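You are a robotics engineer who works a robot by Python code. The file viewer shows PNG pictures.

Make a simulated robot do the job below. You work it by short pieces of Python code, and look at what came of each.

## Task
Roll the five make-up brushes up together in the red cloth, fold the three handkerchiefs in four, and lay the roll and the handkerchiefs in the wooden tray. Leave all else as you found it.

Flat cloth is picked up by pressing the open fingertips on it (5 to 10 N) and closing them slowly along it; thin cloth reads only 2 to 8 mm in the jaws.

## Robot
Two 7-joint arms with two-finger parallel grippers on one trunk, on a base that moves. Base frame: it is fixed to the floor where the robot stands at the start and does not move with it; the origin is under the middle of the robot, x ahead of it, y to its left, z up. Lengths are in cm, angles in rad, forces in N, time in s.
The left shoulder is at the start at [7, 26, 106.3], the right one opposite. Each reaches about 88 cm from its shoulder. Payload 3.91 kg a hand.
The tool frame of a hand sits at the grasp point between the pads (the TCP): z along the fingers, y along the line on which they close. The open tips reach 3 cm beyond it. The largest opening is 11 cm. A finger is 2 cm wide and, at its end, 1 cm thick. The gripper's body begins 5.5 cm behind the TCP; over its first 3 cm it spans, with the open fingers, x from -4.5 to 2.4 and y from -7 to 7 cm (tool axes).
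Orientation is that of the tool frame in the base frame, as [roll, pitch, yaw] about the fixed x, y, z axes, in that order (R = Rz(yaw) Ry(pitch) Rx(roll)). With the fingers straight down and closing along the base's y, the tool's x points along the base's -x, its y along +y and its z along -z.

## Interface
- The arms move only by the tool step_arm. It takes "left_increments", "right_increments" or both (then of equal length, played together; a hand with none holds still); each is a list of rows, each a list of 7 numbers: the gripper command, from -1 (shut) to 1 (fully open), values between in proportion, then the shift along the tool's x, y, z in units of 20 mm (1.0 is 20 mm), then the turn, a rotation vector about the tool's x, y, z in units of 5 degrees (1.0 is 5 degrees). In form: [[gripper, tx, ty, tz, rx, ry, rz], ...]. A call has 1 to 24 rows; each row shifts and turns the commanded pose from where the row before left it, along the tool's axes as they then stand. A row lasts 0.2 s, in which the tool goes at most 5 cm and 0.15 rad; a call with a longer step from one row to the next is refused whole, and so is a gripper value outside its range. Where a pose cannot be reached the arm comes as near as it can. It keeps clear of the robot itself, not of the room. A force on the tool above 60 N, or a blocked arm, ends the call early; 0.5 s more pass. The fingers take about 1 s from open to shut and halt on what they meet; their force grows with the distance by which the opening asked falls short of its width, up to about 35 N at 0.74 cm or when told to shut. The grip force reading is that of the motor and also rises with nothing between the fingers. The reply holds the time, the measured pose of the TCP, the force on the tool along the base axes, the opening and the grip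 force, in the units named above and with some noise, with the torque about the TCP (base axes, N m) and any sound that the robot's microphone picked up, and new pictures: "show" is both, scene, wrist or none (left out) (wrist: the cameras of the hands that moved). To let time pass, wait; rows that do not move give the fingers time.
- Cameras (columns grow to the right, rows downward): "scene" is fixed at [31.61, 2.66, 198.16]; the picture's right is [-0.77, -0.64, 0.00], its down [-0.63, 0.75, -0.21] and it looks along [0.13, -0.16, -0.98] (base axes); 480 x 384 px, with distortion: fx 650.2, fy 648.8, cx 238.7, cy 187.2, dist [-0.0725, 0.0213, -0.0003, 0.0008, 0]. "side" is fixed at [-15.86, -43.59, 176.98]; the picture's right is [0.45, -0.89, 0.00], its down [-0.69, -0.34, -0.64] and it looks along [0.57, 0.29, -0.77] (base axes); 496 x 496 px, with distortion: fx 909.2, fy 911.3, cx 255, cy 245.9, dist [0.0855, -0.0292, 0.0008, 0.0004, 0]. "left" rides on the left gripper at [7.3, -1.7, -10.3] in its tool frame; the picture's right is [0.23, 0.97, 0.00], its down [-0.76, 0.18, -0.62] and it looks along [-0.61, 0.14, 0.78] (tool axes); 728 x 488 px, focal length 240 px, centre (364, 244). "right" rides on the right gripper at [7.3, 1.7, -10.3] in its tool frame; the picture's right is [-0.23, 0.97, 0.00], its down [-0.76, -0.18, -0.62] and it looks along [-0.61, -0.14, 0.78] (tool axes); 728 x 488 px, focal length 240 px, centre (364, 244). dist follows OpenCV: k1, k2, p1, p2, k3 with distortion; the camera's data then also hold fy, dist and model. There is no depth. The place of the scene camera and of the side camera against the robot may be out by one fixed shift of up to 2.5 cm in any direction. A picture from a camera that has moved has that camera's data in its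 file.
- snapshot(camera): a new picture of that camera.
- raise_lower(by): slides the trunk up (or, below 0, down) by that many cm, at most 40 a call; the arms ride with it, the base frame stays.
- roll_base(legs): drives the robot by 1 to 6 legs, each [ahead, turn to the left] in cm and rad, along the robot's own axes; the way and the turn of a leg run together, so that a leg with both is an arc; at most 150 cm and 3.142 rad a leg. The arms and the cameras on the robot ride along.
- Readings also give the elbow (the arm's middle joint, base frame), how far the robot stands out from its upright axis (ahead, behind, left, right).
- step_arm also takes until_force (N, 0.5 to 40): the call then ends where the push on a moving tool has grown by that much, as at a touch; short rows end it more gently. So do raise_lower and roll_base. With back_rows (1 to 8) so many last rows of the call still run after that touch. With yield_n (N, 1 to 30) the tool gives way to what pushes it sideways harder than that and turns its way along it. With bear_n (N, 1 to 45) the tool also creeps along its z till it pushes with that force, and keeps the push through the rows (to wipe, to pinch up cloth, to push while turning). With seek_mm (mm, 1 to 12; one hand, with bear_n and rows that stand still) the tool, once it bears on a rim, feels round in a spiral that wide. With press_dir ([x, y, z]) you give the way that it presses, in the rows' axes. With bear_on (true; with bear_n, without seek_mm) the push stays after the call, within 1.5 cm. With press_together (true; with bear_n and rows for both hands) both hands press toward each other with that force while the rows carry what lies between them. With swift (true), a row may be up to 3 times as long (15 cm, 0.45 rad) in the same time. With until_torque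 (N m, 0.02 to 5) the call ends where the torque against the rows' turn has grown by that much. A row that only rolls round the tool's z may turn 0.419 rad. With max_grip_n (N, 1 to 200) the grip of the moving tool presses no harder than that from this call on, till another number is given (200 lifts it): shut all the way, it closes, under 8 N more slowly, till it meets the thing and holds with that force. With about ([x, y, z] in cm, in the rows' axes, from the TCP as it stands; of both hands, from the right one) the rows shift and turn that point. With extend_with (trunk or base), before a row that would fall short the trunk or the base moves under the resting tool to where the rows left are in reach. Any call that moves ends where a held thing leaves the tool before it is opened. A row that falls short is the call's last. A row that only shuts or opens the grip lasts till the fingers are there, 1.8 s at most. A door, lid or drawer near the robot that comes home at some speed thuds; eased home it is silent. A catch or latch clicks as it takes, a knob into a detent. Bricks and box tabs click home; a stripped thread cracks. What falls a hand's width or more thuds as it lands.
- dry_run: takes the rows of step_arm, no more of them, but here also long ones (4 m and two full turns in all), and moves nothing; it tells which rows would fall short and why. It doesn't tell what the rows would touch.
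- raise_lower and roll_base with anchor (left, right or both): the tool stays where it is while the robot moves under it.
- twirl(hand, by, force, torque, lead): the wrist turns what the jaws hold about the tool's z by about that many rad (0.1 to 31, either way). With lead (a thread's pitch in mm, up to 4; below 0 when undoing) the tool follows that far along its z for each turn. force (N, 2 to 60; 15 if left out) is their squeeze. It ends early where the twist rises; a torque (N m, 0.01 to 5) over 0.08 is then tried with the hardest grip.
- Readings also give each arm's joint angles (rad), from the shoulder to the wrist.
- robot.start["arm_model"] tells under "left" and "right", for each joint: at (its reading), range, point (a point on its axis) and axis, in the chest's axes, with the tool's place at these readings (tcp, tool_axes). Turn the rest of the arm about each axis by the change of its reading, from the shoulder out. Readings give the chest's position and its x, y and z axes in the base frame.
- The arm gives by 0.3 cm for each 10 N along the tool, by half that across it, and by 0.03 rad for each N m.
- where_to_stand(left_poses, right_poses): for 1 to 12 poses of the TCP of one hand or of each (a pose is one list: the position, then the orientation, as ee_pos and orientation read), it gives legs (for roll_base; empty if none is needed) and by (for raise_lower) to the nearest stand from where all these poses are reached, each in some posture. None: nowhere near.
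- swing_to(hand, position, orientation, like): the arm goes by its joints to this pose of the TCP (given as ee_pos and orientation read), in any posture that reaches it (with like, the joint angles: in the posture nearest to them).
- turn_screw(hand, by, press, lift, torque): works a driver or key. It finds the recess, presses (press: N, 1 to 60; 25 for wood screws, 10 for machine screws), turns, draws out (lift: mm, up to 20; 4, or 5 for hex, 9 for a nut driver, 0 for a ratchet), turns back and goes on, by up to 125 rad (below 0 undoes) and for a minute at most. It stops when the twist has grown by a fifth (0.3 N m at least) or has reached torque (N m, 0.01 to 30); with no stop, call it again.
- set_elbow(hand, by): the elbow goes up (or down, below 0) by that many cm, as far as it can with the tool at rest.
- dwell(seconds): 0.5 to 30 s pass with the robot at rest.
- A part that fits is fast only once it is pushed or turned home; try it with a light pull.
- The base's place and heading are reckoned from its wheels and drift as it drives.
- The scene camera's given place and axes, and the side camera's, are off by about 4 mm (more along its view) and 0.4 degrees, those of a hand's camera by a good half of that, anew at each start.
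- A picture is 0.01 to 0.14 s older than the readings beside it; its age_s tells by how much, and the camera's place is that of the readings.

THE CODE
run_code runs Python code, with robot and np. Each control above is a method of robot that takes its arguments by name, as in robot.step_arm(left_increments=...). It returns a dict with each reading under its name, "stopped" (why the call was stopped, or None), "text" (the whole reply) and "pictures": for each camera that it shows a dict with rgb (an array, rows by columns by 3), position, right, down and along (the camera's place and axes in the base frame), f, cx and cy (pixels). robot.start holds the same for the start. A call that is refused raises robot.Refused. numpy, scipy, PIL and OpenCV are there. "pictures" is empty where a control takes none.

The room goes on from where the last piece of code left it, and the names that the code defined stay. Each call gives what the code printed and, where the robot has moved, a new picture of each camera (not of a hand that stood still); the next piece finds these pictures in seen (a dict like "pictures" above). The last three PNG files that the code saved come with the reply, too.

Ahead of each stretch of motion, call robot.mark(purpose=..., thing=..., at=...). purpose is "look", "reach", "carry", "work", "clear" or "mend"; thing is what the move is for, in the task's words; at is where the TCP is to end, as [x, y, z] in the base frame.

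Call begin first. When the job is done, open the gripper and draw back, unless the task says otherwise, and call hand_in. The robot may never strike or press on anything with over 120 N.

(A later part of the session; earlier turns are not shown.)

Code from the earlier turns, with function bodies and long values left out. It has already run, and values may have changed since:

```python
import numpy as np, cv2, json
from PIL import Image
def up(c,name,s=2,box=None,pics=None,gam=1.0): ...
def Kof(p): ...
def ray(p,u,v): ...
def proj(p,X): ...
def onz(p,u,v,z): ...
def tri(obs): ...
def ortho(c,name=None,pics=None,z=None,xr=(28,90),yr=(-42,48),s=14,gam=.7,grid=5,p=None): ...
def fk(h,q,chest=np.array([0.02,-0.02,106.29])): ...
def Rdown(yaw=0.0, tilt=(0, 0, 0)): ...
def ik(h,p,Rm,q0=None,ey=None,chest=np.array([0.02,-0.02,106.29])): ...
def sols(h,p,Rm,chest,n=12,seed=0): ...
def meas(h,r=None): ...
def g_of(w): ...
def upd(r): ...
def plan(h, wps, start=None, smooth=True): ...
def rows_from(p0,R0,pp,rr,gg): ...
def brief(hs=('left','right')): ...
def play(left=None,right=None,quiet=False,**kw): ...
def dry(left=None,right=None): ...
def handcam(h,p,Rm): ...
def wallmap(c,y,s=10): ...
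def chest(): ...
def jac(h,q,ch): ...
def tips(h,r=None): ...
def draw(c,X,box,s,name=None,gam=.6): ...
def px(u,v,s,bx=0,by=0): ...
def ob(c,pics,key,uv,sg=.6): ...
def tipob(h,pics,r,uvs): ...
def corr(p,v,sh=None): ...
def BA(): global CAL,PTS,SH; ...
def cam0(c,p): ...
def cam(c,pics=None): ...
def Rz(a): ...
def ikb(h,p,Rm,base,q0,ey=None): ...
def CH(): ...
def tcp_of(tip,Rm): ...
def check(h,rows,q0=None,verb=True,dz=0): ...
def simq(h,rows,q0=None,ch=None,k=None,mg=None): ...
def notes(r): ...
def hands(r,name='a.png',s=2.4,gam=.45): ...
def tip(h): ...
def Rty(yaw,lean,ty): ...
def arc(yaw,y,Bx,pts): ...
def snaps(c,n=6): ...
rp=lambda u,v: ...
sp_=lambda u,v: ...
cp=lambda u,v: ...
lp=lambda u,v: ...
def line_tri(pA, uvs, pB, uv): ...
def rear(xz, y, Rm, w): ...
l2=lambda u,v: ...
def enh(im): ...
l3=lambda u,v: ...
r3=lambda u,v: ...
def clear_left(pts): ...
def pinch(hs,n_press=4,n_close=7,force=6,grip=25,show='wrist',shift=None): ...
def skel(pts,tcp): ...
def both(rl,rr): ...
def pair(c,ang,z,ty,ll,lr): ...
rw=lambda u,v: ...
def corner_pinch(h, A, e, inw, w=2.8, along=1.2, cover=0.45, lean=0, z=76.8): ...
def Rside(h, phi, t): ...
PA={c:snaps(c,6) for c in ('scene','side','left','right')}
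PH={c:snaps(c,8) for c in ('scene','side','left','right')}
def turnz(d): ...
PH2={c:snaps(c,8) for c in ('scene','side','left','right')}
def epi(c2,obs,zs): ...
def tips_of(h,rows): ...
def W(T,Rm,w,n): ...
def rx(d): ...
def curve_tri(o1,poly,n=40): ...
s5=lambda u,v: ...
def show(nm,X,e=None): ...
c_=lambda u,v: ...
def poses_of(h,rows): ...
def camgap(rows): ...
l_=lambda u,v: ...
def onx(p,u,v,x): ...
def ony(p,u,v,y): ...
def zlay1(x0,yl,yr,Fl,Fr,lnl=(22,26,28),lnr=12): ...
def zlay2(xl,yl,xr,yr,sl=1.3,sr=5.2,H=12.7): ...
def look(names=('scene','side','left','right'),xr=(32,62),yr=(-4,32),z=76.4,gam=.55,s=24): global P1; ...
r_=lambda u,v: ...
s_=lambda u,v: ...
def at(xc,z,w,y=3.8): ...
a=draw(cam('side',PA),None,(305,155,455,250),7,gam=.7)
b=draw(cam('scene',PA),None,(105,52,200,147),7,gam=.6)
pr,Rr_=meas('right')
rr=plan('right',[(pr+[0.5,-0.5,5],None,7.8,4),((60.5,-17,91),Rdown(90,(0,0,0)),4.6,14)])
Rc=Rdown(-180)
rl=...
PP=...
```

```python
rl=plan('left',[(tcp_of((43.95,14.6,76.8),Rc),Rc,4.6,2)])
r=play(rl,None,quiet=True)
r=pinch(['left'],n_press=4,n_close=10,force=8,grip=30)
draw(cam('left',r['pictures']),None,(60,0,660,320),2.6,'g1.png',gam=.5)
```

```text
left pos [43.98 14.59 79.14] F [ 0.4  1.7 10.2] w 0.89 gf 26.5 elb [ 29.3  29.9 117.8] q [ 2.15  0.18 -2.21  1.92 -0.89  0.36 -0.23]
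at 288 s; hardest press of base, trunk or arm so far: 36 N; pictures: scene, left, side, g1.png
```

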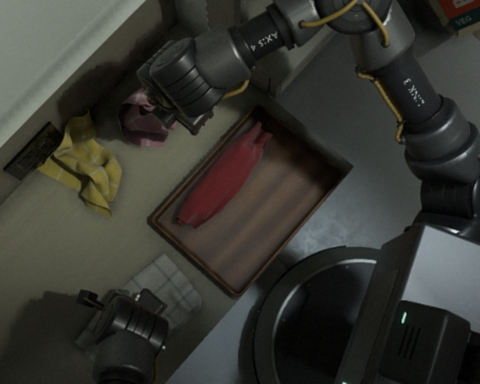

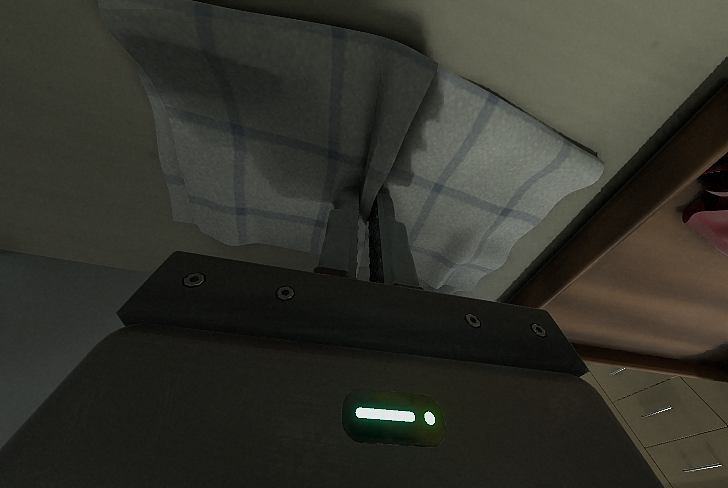

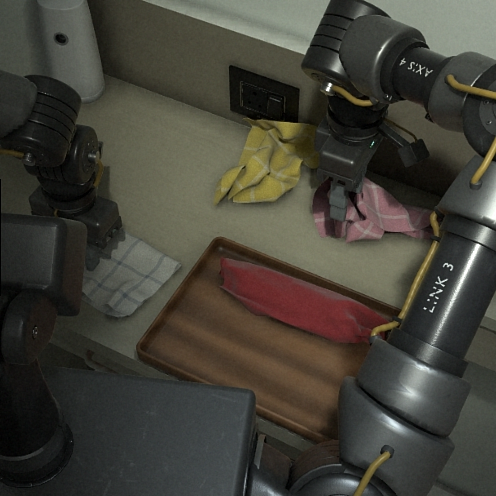

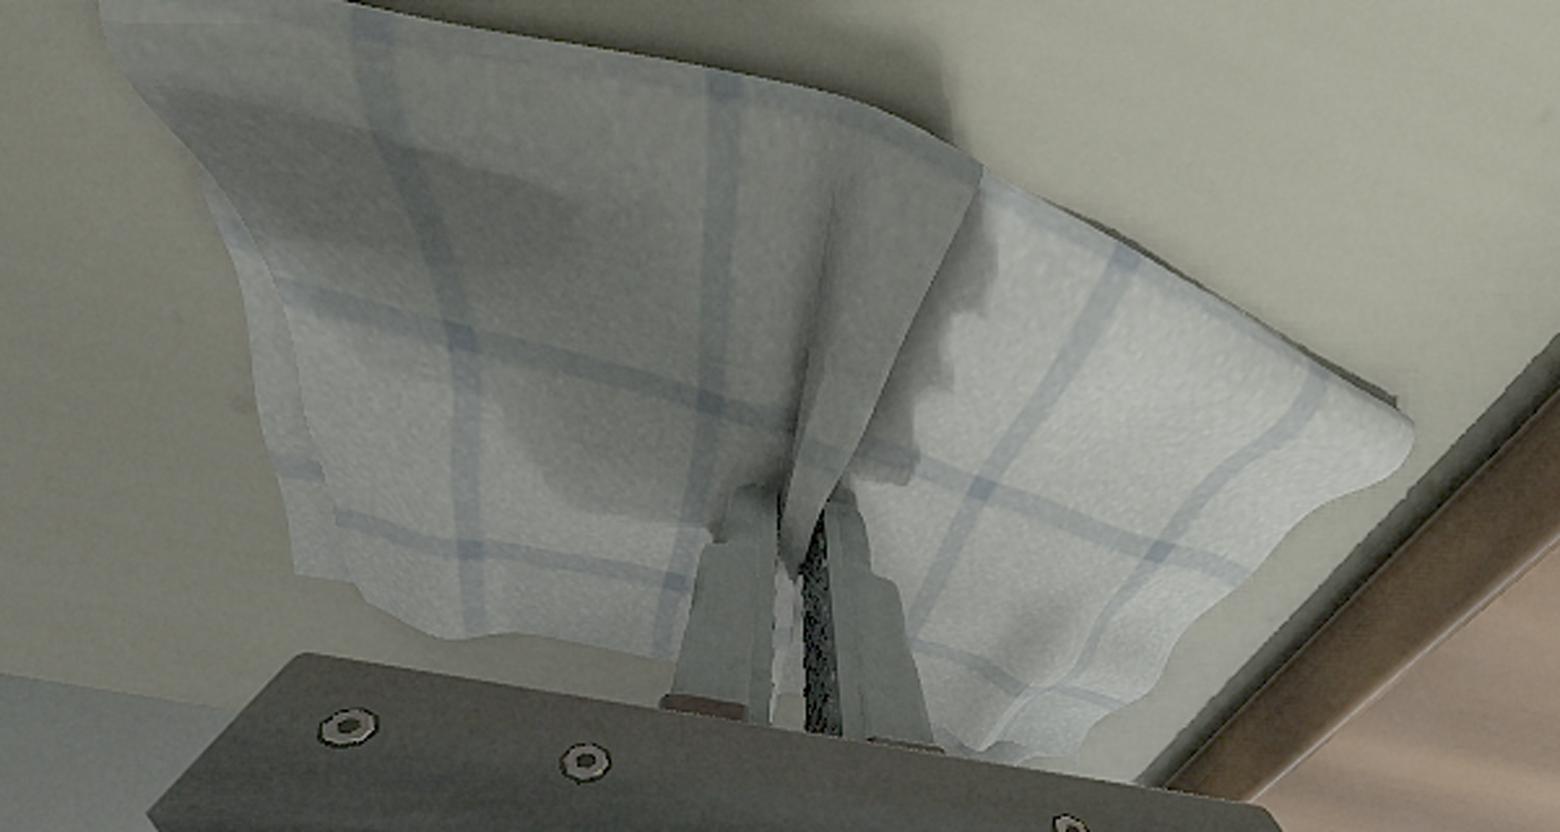

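```python
rl=plan('left',[(tcp_of((43.8,14.4,85),Rc),Rc,0,7),(tcp_of((42.5,9,91.5),Rc),Rc,0,7)])
if both(rl,None):
    robot.mark(purpose='carry',thing='white handkerchief, folded in four, to the tray',at=[39,-17,80.5])
    r=play(rl,None,max_grip_n=30)
    P1={c:snaps(c,8) for c in ('scene','side','left')}
    draw(cam('left',P1),None,(200,0,560,300),3.5,'g1.png',gam=.5)
    draw(cam('side',P1),None,(40,160,190,320),7,'g2.png',gam=.6)
```

```text
left: end elbow [ 23.67  25.67 126.42] q [ 2.42  0.13 -2.02  1.84 -1.02  0.72 -0.18] err 0.00 elbow ymax/xmax 30.1/29.1 gaps wall/dryer [4.82 4.96]
arm-arm min 29.2 end 29.2
dry: every row is in reach
left pos [42.52  8.96 94.17] F [0.3 0.6 0.1] w 0.89 gf 26.3 elb [ 23.8  25.5 126.4] q [ 2.42  0.13 -2.03  1.85 -1.    0.72 -0.17]
at 292 s; hardest press of base, trunk or arm so far: 36 N; pictures: scene, left, side, g1.png, g2.png
```

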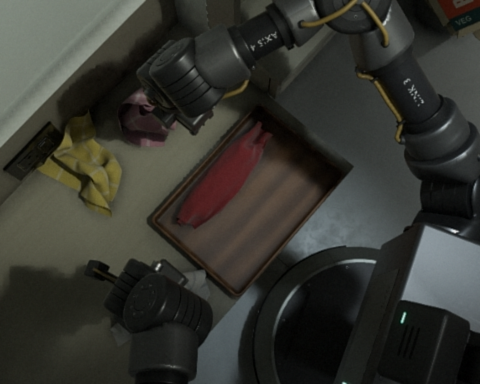

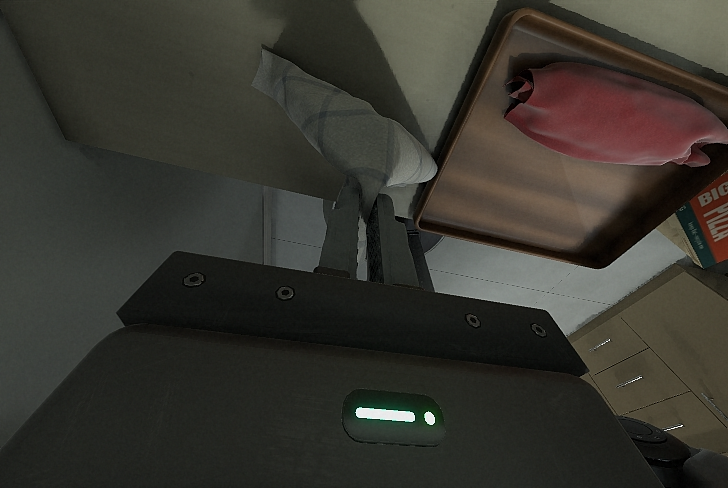

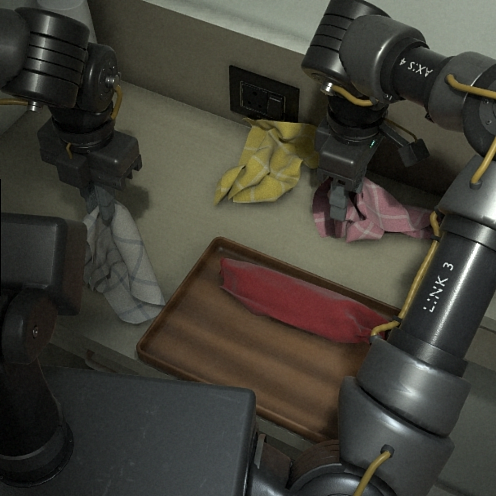

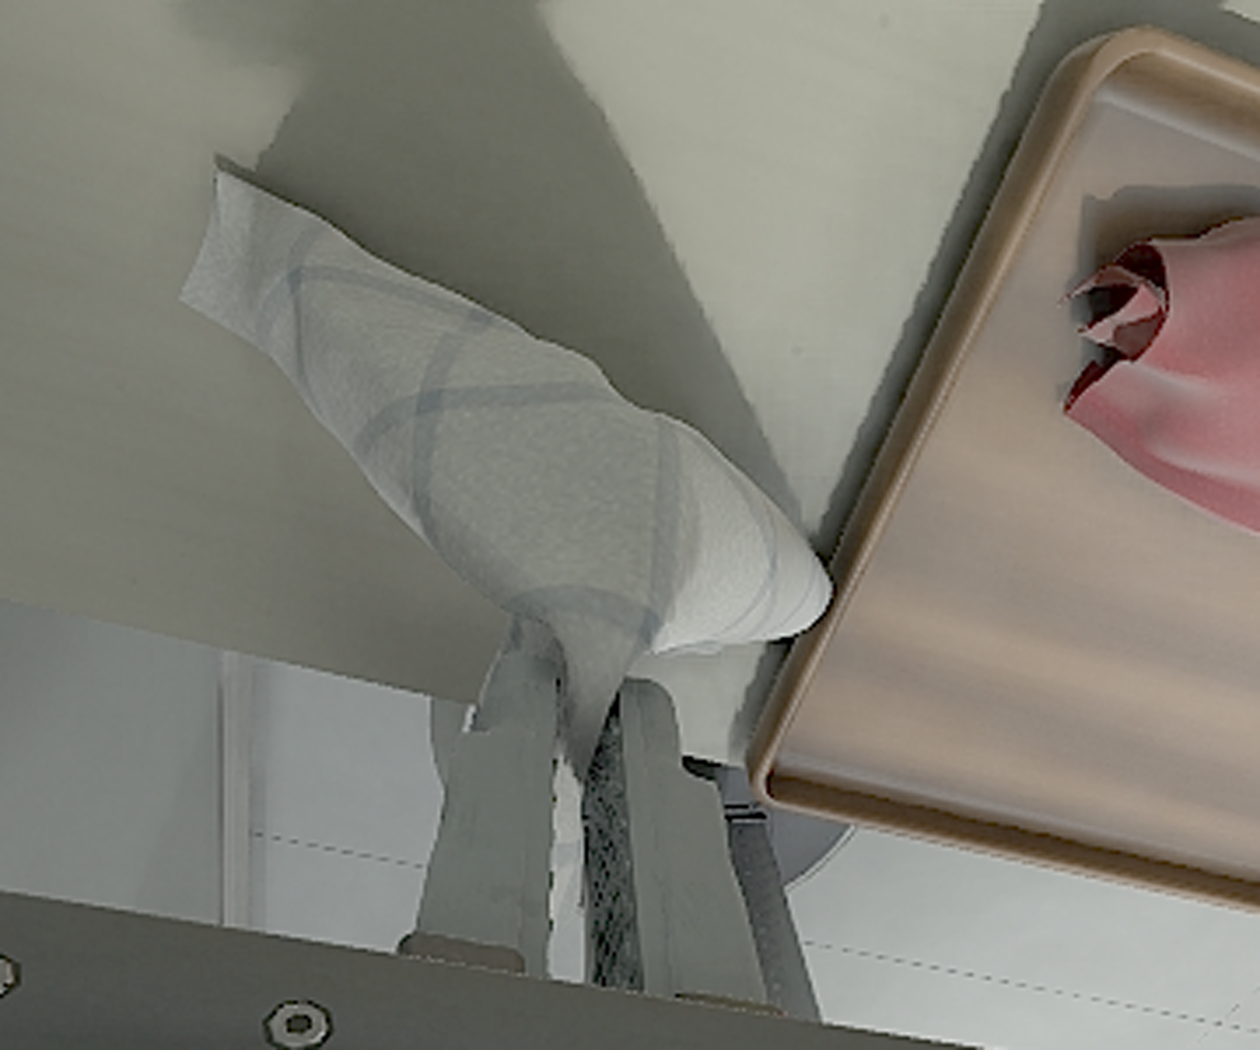

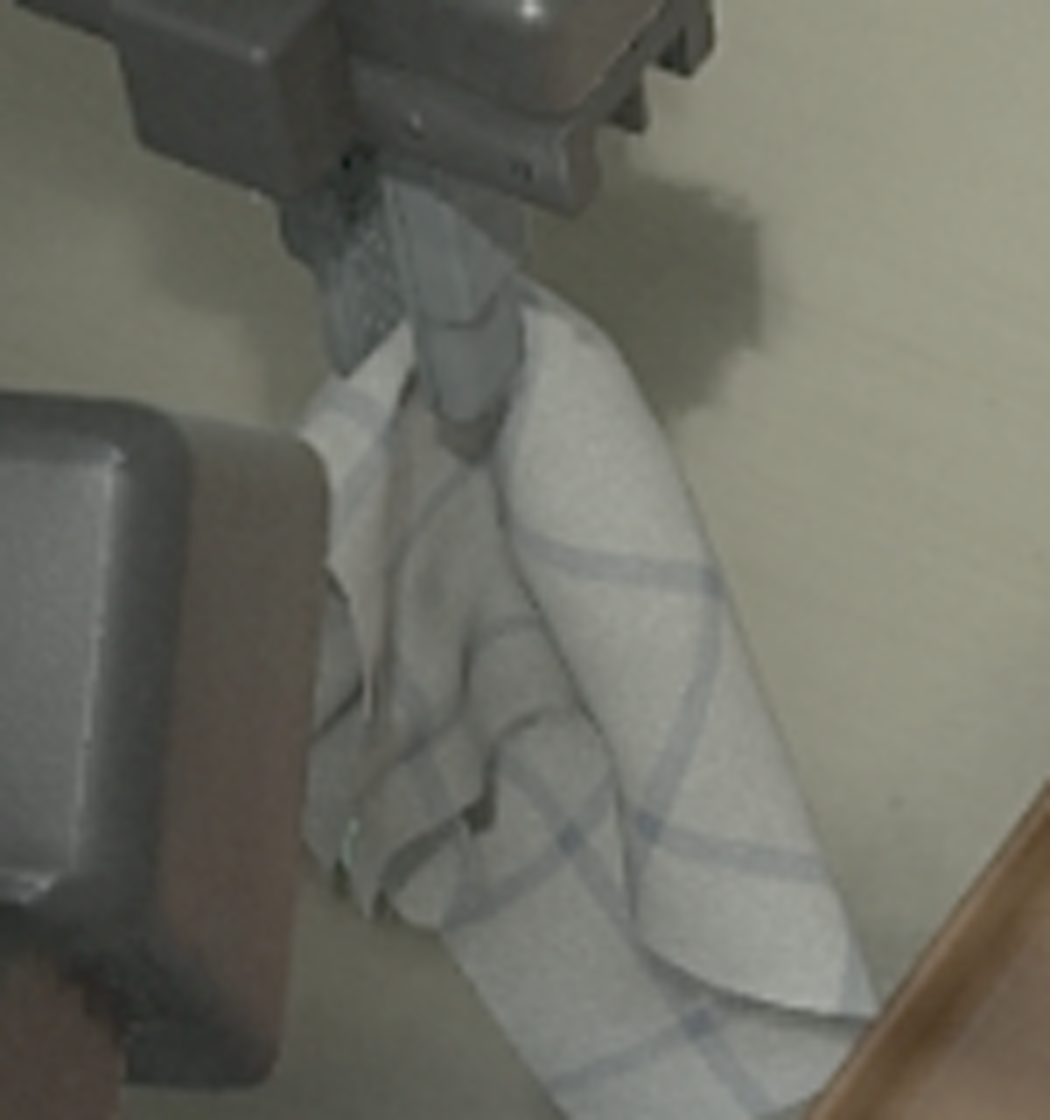

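```python
S,L,Sc=cam('side',P1),cam('left',P1),cam('scene',P1)
l_=lambda u,v:(L,*px(u,v,3.5,200,0)); s_=lambda u,v:(S,*px(u,v,7,40,160))
print(tip('left'))
print('right end',tri([l_(830,590),s_(880,1020)]))
print('cross',tri([l_(770,540),s_(715,580)]),tri([l_(775,545),s_(820,870)]),tri([l_(660,630),s_(530,295)]))
for z in(76.3,78,80): print('left end',z,onz(*l_(217,160),z).round(1),onz(*l_(182,298),z).round(1))
draw(Sc,None,(95,250,225,380),8,'g1.png',gam=.5)
draw(S,None,(60,180,190,335),7,'g2.png',gam=.6)
```

```text
[42.51  8.96 91.17]
right end (array([41.7 ,  0.31, 77.94]), [0.01, 0.01])
cross (array([44.75,  5.  , 85.32]), [0.02, 0.02]) (array([43.23,  2.77, 79.33]), [0.33, 0.33]) (array([44.74,  8.12, 91.73]), [0.01, 0.01])
left end 76.3 [48.1 19.8 76.3] [44.8 20.9 76.3]
left end 78 [48.2 19.3 78. ] [45.1 20.3 78. ]
left end 80 [48.3 18.6 80. ] [45.4 19.5 80. ]
at 292 s; hardest press of base, trunk or arm so far: 36 N; pictures: g1.png, g2.png
```

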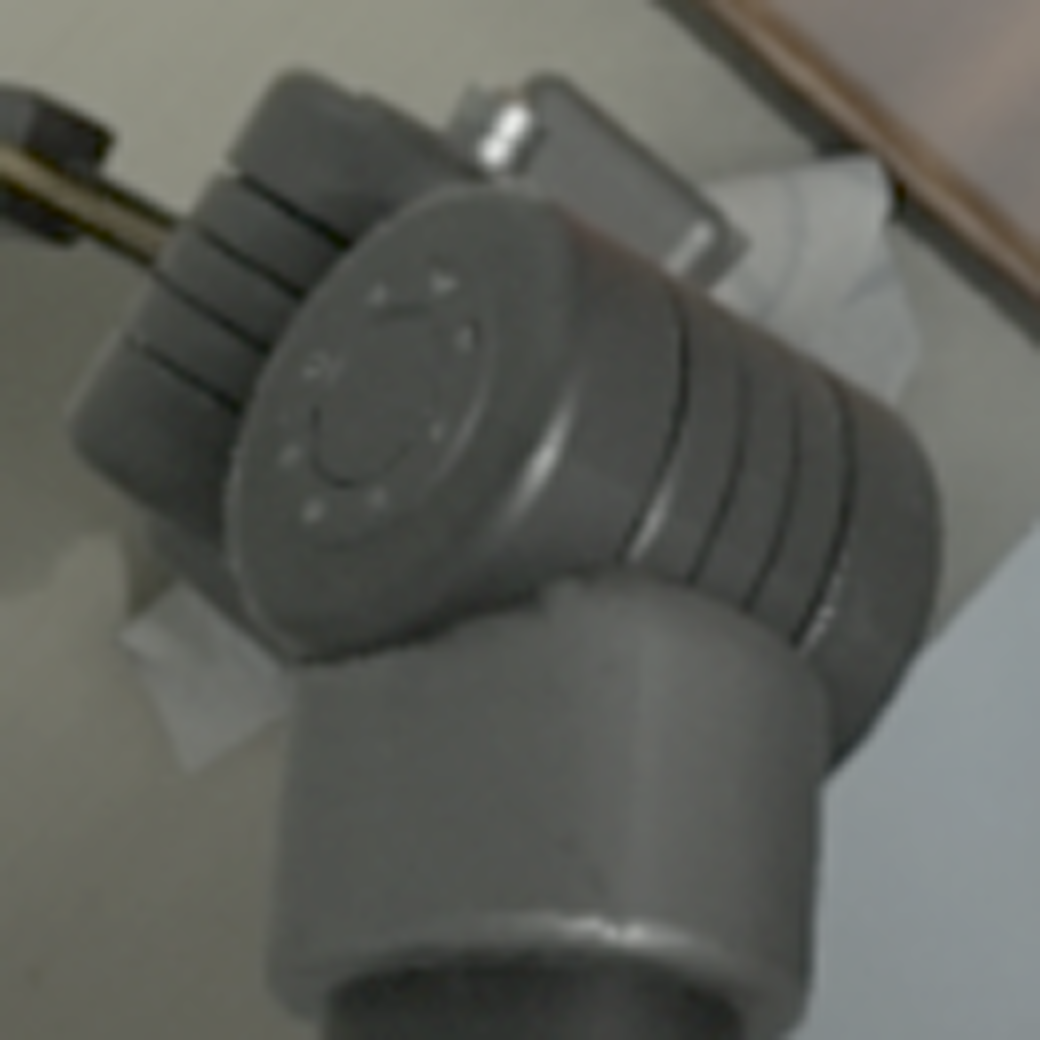

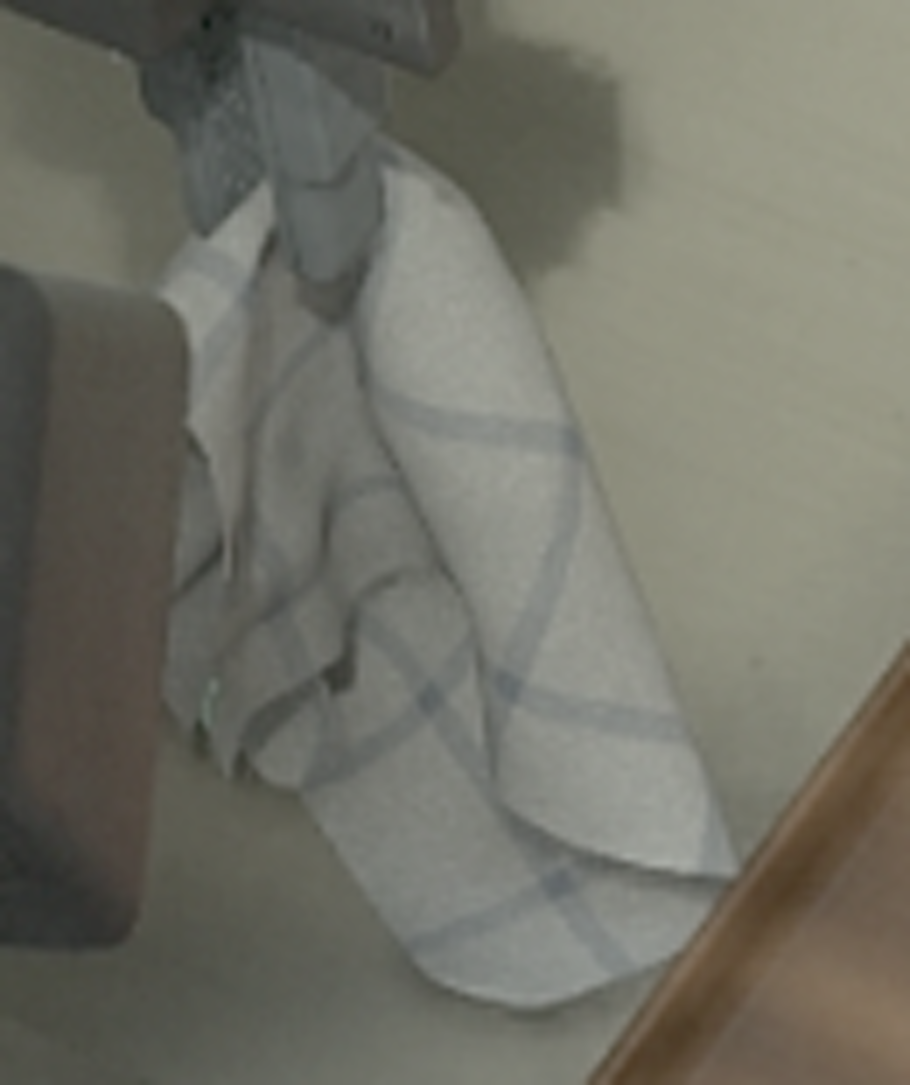

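```python
s_=lambda u,v:(S,*px(u,v,7,60,180)); c_=lambda u,v:(Sc,*px(u,v,8,95,250))
print('B',tri([s_(560,1003),c_(920,345)]))
print('end',tri([s_(738,880),c_(880,160)]))
print('st',tri([s_(625,975),c_(897,255)]),tri([s_(555,880),c_(845,295)]))
print('left end',tri([l_(217,165),c_(120,637)]),tri([l_(182,298),c_(190,772)]))
for q in[(555,880),(430,695),(305,790),(410,950),(235,775),(200,740)]: print(q,onz(*s_(*q),76.3).round(1))
```

```text
B (array([38.38,  2.7 , 76.51]), [0.2, 0.2])
end (array([41.58,  0.25, 78.13]), [0.01, 0.01])
st (array([39.89,  1.75, 76.29]), [0.18, 0.18]) (array([40.06,  3.22, 78.27]), [0.16, 0.16])
left end (array([47.97, 19.89, 76.12]), [0.0, 0.0]) (array([44.7 , 21.11, 75.76]), [0.05, 0.05])
(555, 880) [41.1  4.3 76.3]
(430, 695) [43.9  8.9 76.3]
(305, 790) [40.8  9.8 76.3]
(410, 950) [38.4  5.9 76.3]
(235, 775) [40.5 11.2 76.3]
(200, 740) [40.9 12.3 76.3]
at 292 s; hardest press of base, trunk or arm so far: 36 N; pictures: none, as the robot has not moved
```

```python
S0,L0,Sc0=cam('side',PP),cam('left',PP),cam('scene',PP)
def fromortho(c,x,y,z=76.5): 
    u,v=proj(c,np.array([[x,y,z]]))[0];return (c,u,v)
ol=lambda u,v:fromortho(L0,58-v/26,32-u/26); os_=lambda u,v:fromortho(S0,58-v/26,32-(u-884)/26)
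print(tri([ol(594,303),os_(1483,306)]),tri([ol(716,314),os_(1603,312)]),tri([ol(610,183),os_(1476,178)]))
P1={c:snaps(c,12) for c in ('side','left')}
draw(cam('left',P1),None,(325,150,415,285),9,'g1.png',gam=.45)
draw(cam('side',P1),None,(75,180,150,305),10,'g2.png',gam=.7)
```

```text
(array([46.3 ,  9.05, 76.34]), [0.03, 0.03]) (array([45.95,  4.38, 76.47]), [0.06, 0.06]) (array([50.9 ,  8.9 , 77.02]), [0.11, 0.11])
at 292 s; hardest press of base, trunk or arm so far: 36 N; pictures: g1.png, g2.png
```

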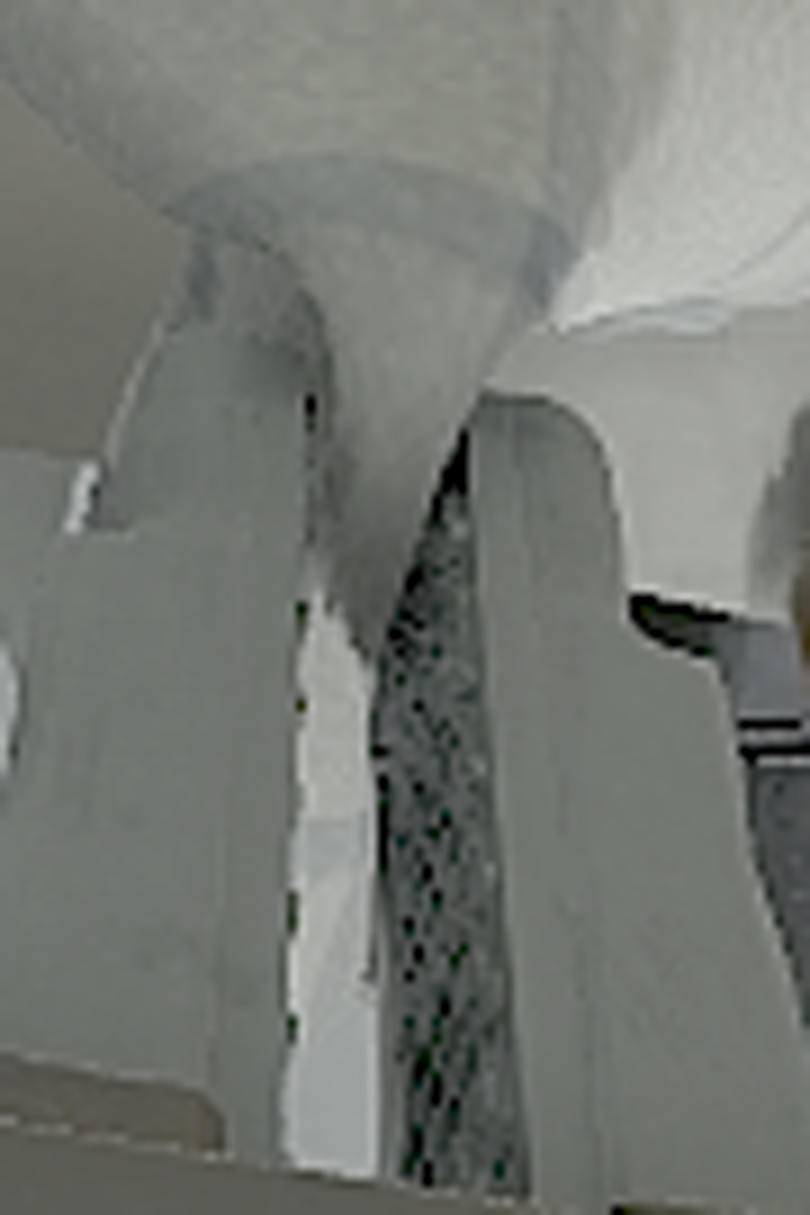

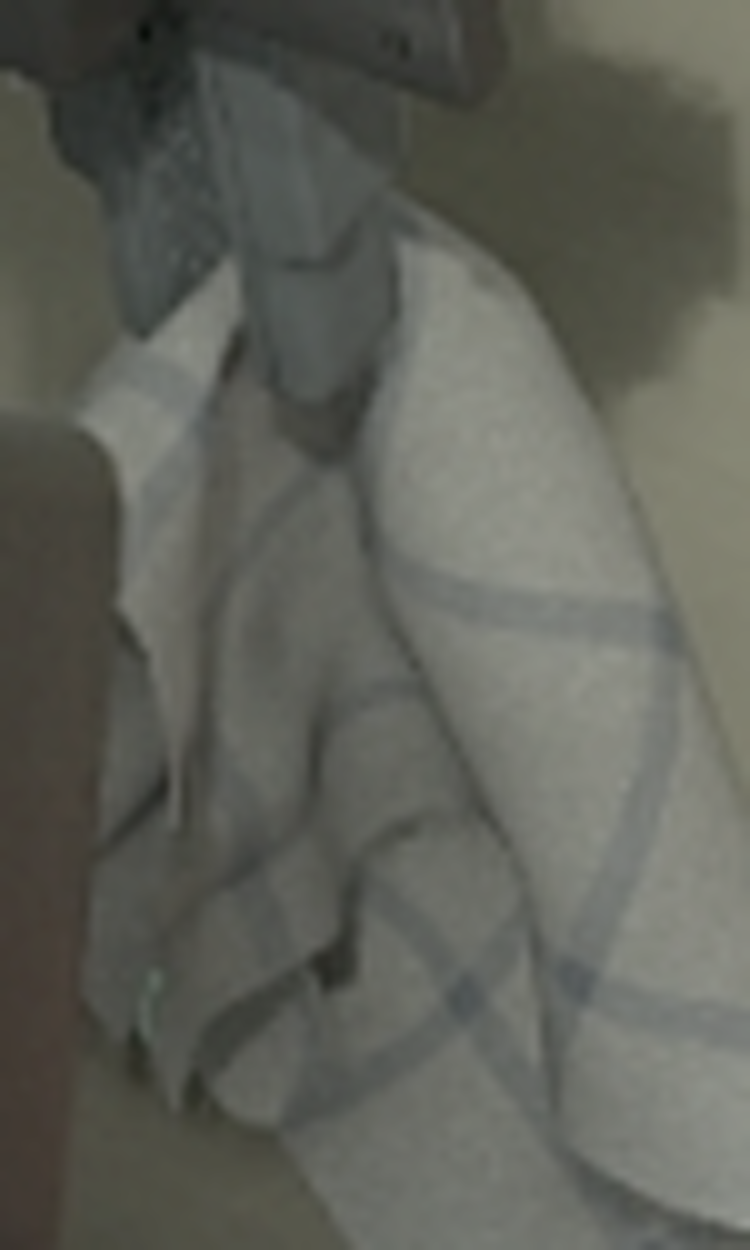

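```python
robot.mark(purpose='mend',thing='white handkerchief (lower layer slipped out of the pinch)',at=[42.5,9,94.2])
r=play([[-1,0,0,0,0,0,0]]*3,None,max_grip_n=200,show='wrist');print(r['text'][-900:])
draw(cam('left',r['pictures']),None,(325,150,415,285),7,'g1.png',gam=.45)
```

```text
left pos [42.52  8.97 94.15] F [0.2 0.7 0.1] w 0.89 gf 26.0 elb [ 23.8  25.5 126.4] q [ 2.42  0.13 -2.03  1.85 -1.    0.72 -0.17]
, -0.01]
left_wrist_torque: [-0.1, 0.02, 0.0]
left_width: 0.89
left_finger_force: 26.0
left_joint angles: [2.419, 0.126, -2.032, 1.847, -1.005, 0.723, -0.169]
left_elbow: [23.8, 25.5, 126.4]
right_ee_pos: [60.61, -16.96, 90.93]
right_orientation: [3.142, 0.002, -1.569]
right_force: [0.3, -0.3, -0.4]
right_mean force: [0.37, -0.24, -0.39]
right_wrist_torque: [0.04, 0.03, 0.0]
right_width: 4.52
right_finger_force: 0.0
right_joint angles: [2.304, 0.428, -2.21, 1.693, -1.204, 0.616, 1.496]
right_elbow: [47.2, -37.7, 121.2]
left joints allow a turn about the tool's z of: [2.967, -3.142]
trunk travel left (down, up): [-49.9, 44.1]
robot x, y, heading: [1.68, -11.9, 0.328]
stands out: [60.0, 28.0, 35.0, 47.0]
chest position: [1.7, -11.71, 98.86]
chest axes: [[0.9453, 0.3263, -0.0002], [-0.3263, 0.9453, 0.0001], [0.0002, 0.0, 1.0]]
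hardest press of base, trunk or arm so far: 36 N
stops so far: 1
at 292 s; hardest press of base, trunk or arm so far: 36 N; pictures: scene, side, g1.png
```

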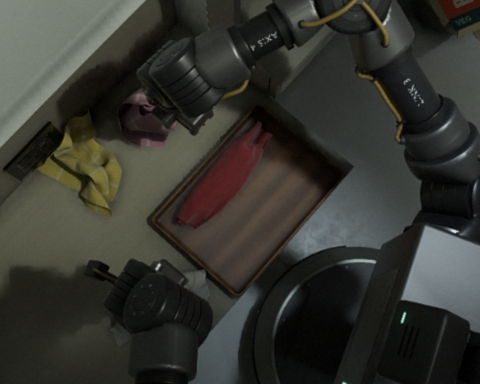

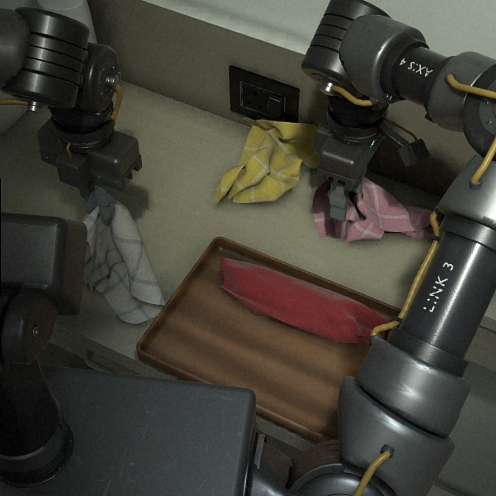

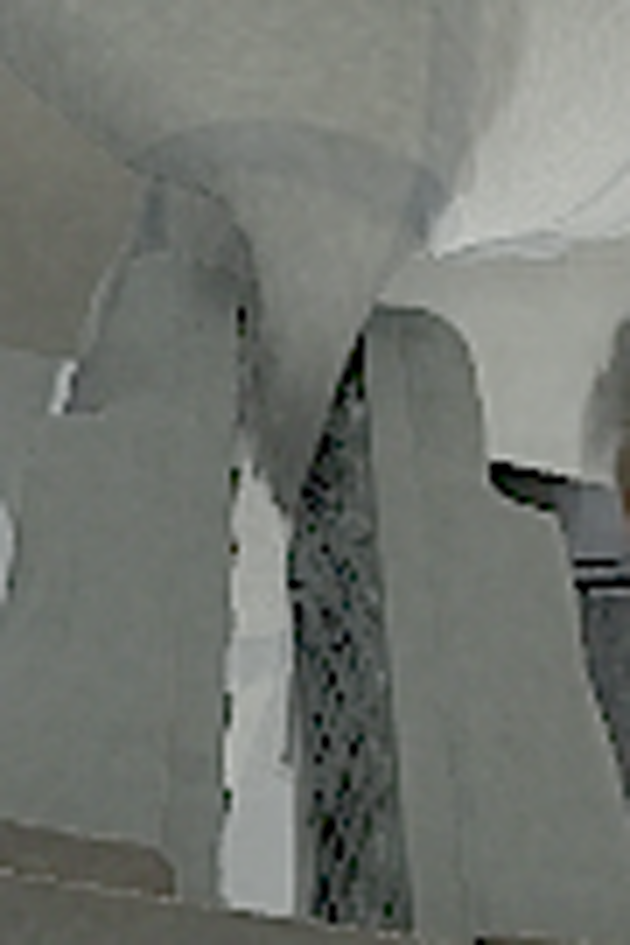

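```python
Ru=Rdown(-170,(0,-14,0))
rl=plan('left',[W((50,12,90),Rdown(-176,(0,-5,0)),0,6),W((59,14,80.5),Ru,0,9)])
camgap(rl)
if both(rl,None):
    robot.mark(purpose='mend',thing='white handkerchief, opened out again after its lower layer slipped',at=[58.3,14,83.4])
    r=play(rl,None);look(xr=(32,68),yr=(-6,32),s=22)
```

```text
left camera: gap to dryer 13.1, ymax 16.9, zmin 95.1
left: end elbow [ 31.77  25.85 116.35] q [ 2.1   0.06 -2.19  1.46 -0.91  0.37 -0.28] err 0.00 elbow ymax/xmax 25.8/31.8 gaps wall/dryer [9.05 3.44]
arm-arm min 29.3 end 31.2
dry: every row is in reach
left pos [58.26 13.93 83.44] F [0.3 0.7 0. ] w 0.89 gf 25.8 elb [ 31.6  25.5 116.8] q [ 2.11  0.05 -2.22  1.47 -0.88  0.38 -0.26]
at 296 s; hardest press of base, trunk or arm so far: 36 N; pictures: scene, left, side, g1.png, g2.png, g3.png
```

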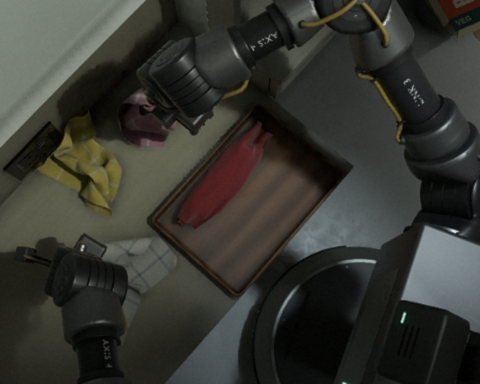

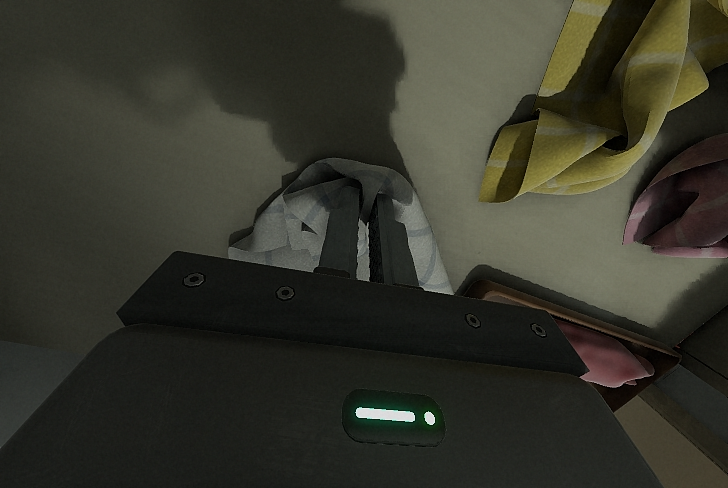

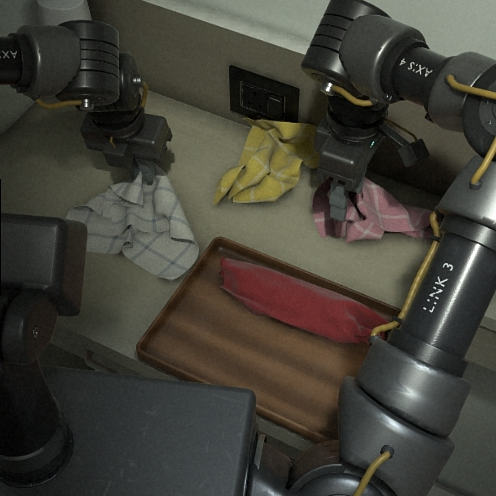

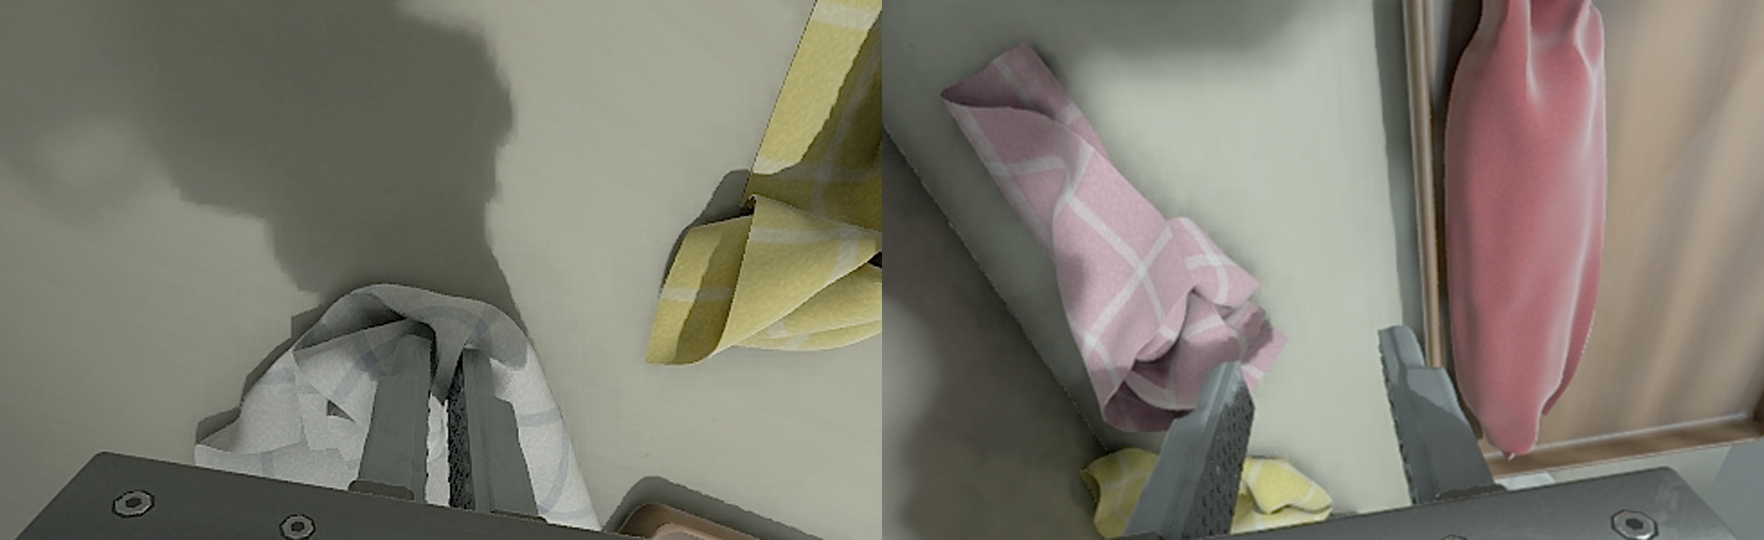

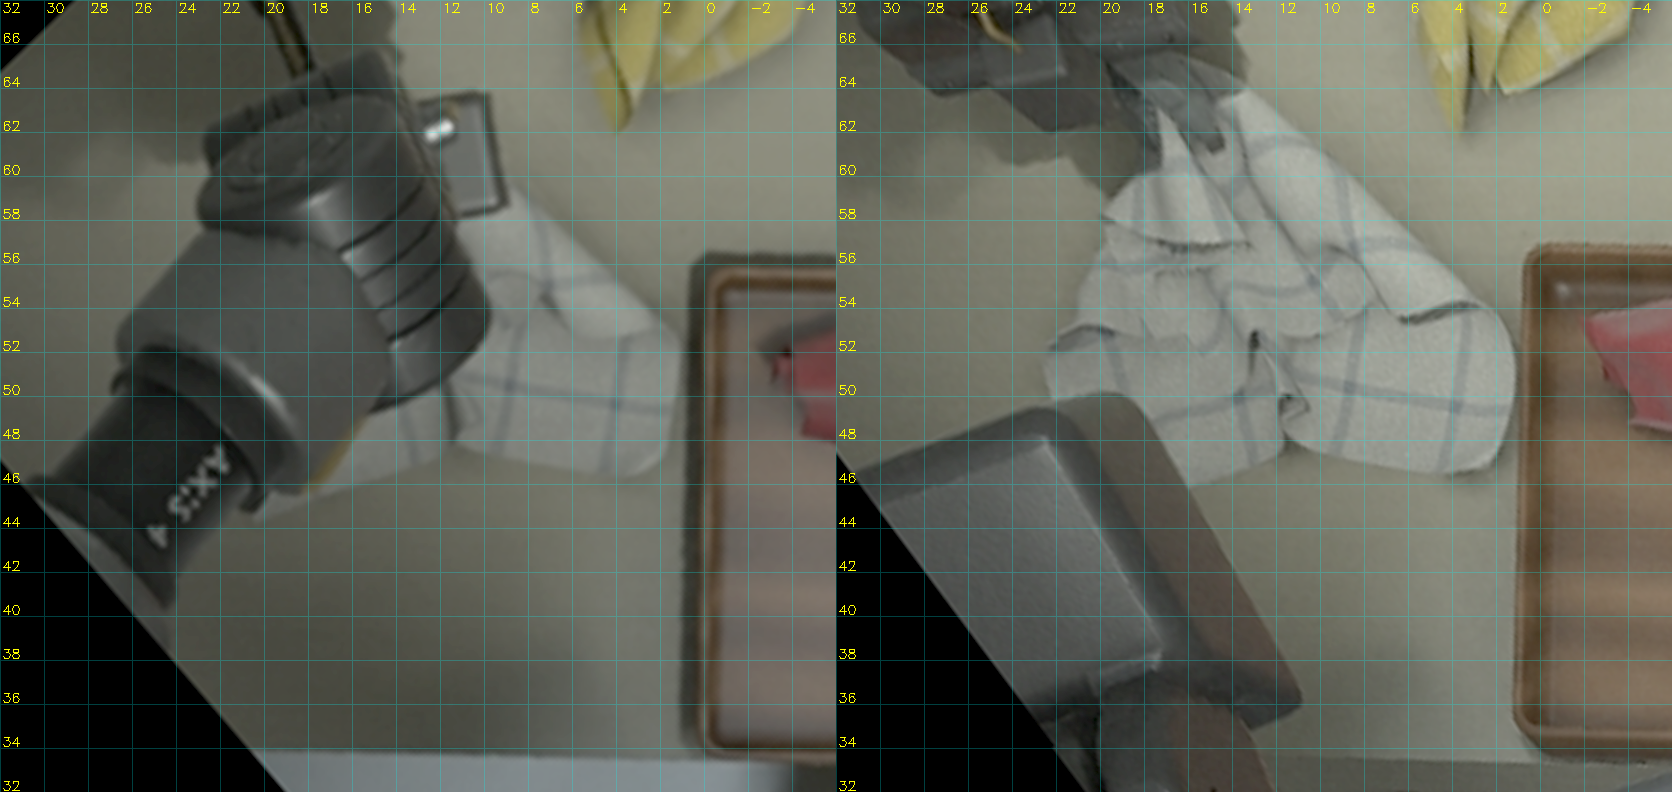

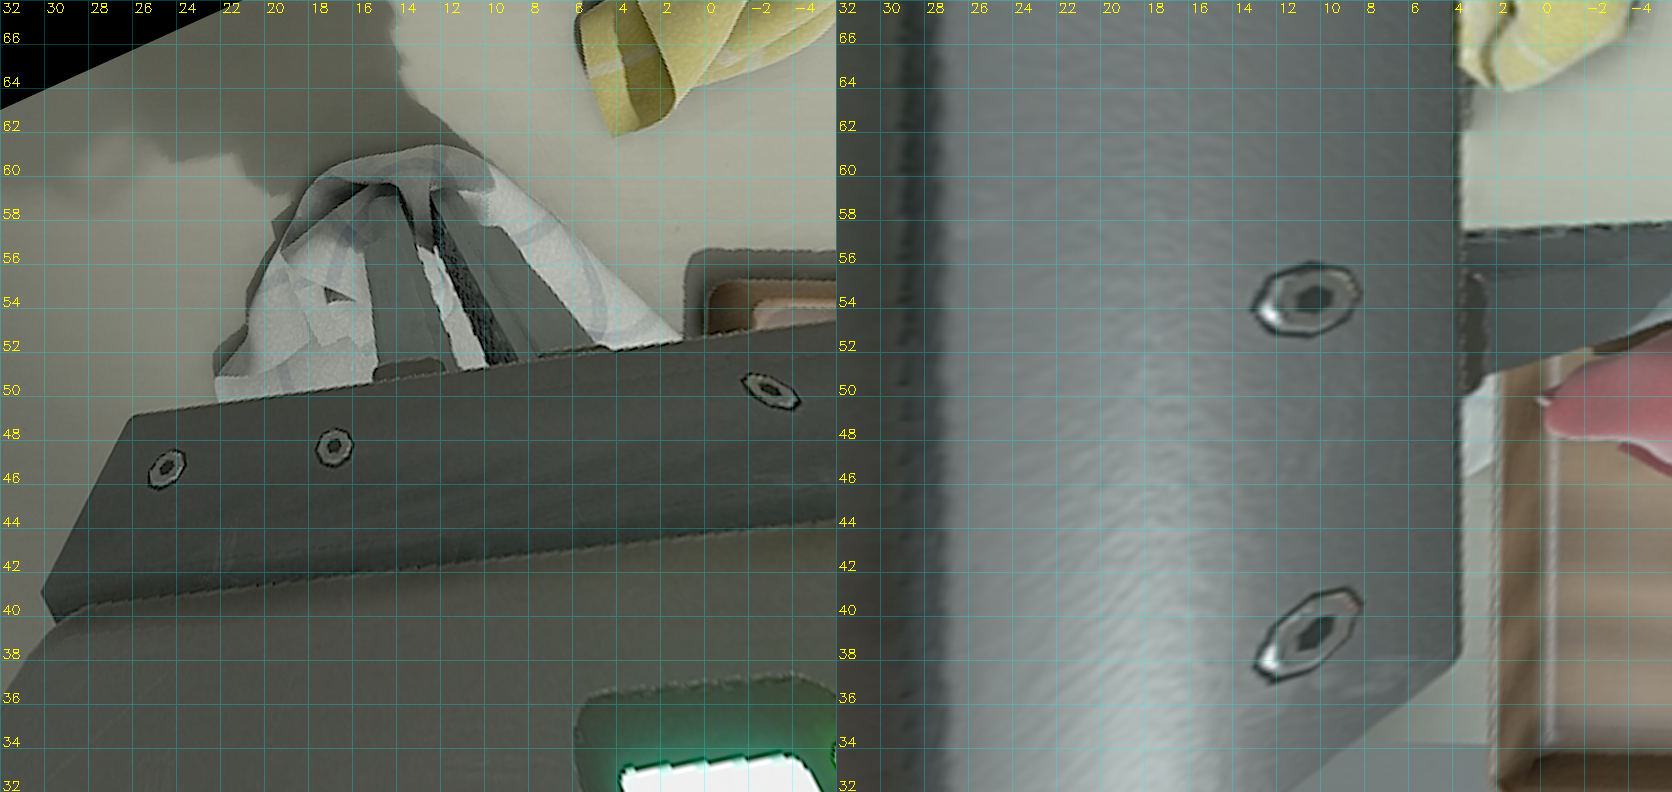

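```python
pl,Rl=meas('left')
RLh=Rty(-90,12,0);RRh=Rty(90,8,0)
rl=plan('left',[(pl+[0,0,-1],None,3,3),(pl+[-1.5,1,5],Rdown(-160,(2,-10,0)),4.6,4),W((47.5,20.5,82),RLh,4.6,11)])
rr=plan('right',[((59,-14,92),None,4.6,4),W((49.3,4.2,82),RRh,4.6,14)])
camgap(rl)
if both(rl,rr):
    robot.mark(purpose='mend',thing='two near corners of the white handkerchief',at=[47.5,20,79.3])
    r=play(rl,rr);look(xr=(38,62),yr=(-2,28),s=29,z=76.25)
```

```text
left camera: gap to dryer 6.0, ymax 25.0, zmin 94.1
left: end elbow [ 29.33  28.72 118.44] q [ 2.16  0.15 -2.11  1.7  -1.27  0.43  1.09] err 0.00 elbow ymax/xmax 29.2/32.0 gaps wall/dryer [5.72 3.43]
right: end elbow [ 48.39 -23.64 117.12] q [ 2.1   0.09 -1.94  1.73 -1.04  0.42  2.03] err 0.00 elbow ymax/xmax -23.6/48.4
arm-arm min 13.8 end 13.8
dry: every row is in reach
left pos [47.54 19.9  84.94] F [0.1 0.5 0. ] w 4.59 gf 0.1 elb [ 29.3  28.6 118.7] q [ 2.16  0.15 -2.13  1.7  -1.26  0.44  1.09]
right pos [49.27  3.79 84.97] F [ 0.8 -0.2  0.1] w 4.52 gf 0.0 elb [ 48.4 -23.5 117.1] q [ 2.1   0.09 -1.94  1.72 -1.04  0.42  2.02]
at 300 s; hardest press of base, trunk or arm so far: 36 N; pictures: scene, right, left, side, g1.png, g2.png, g3.png
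```

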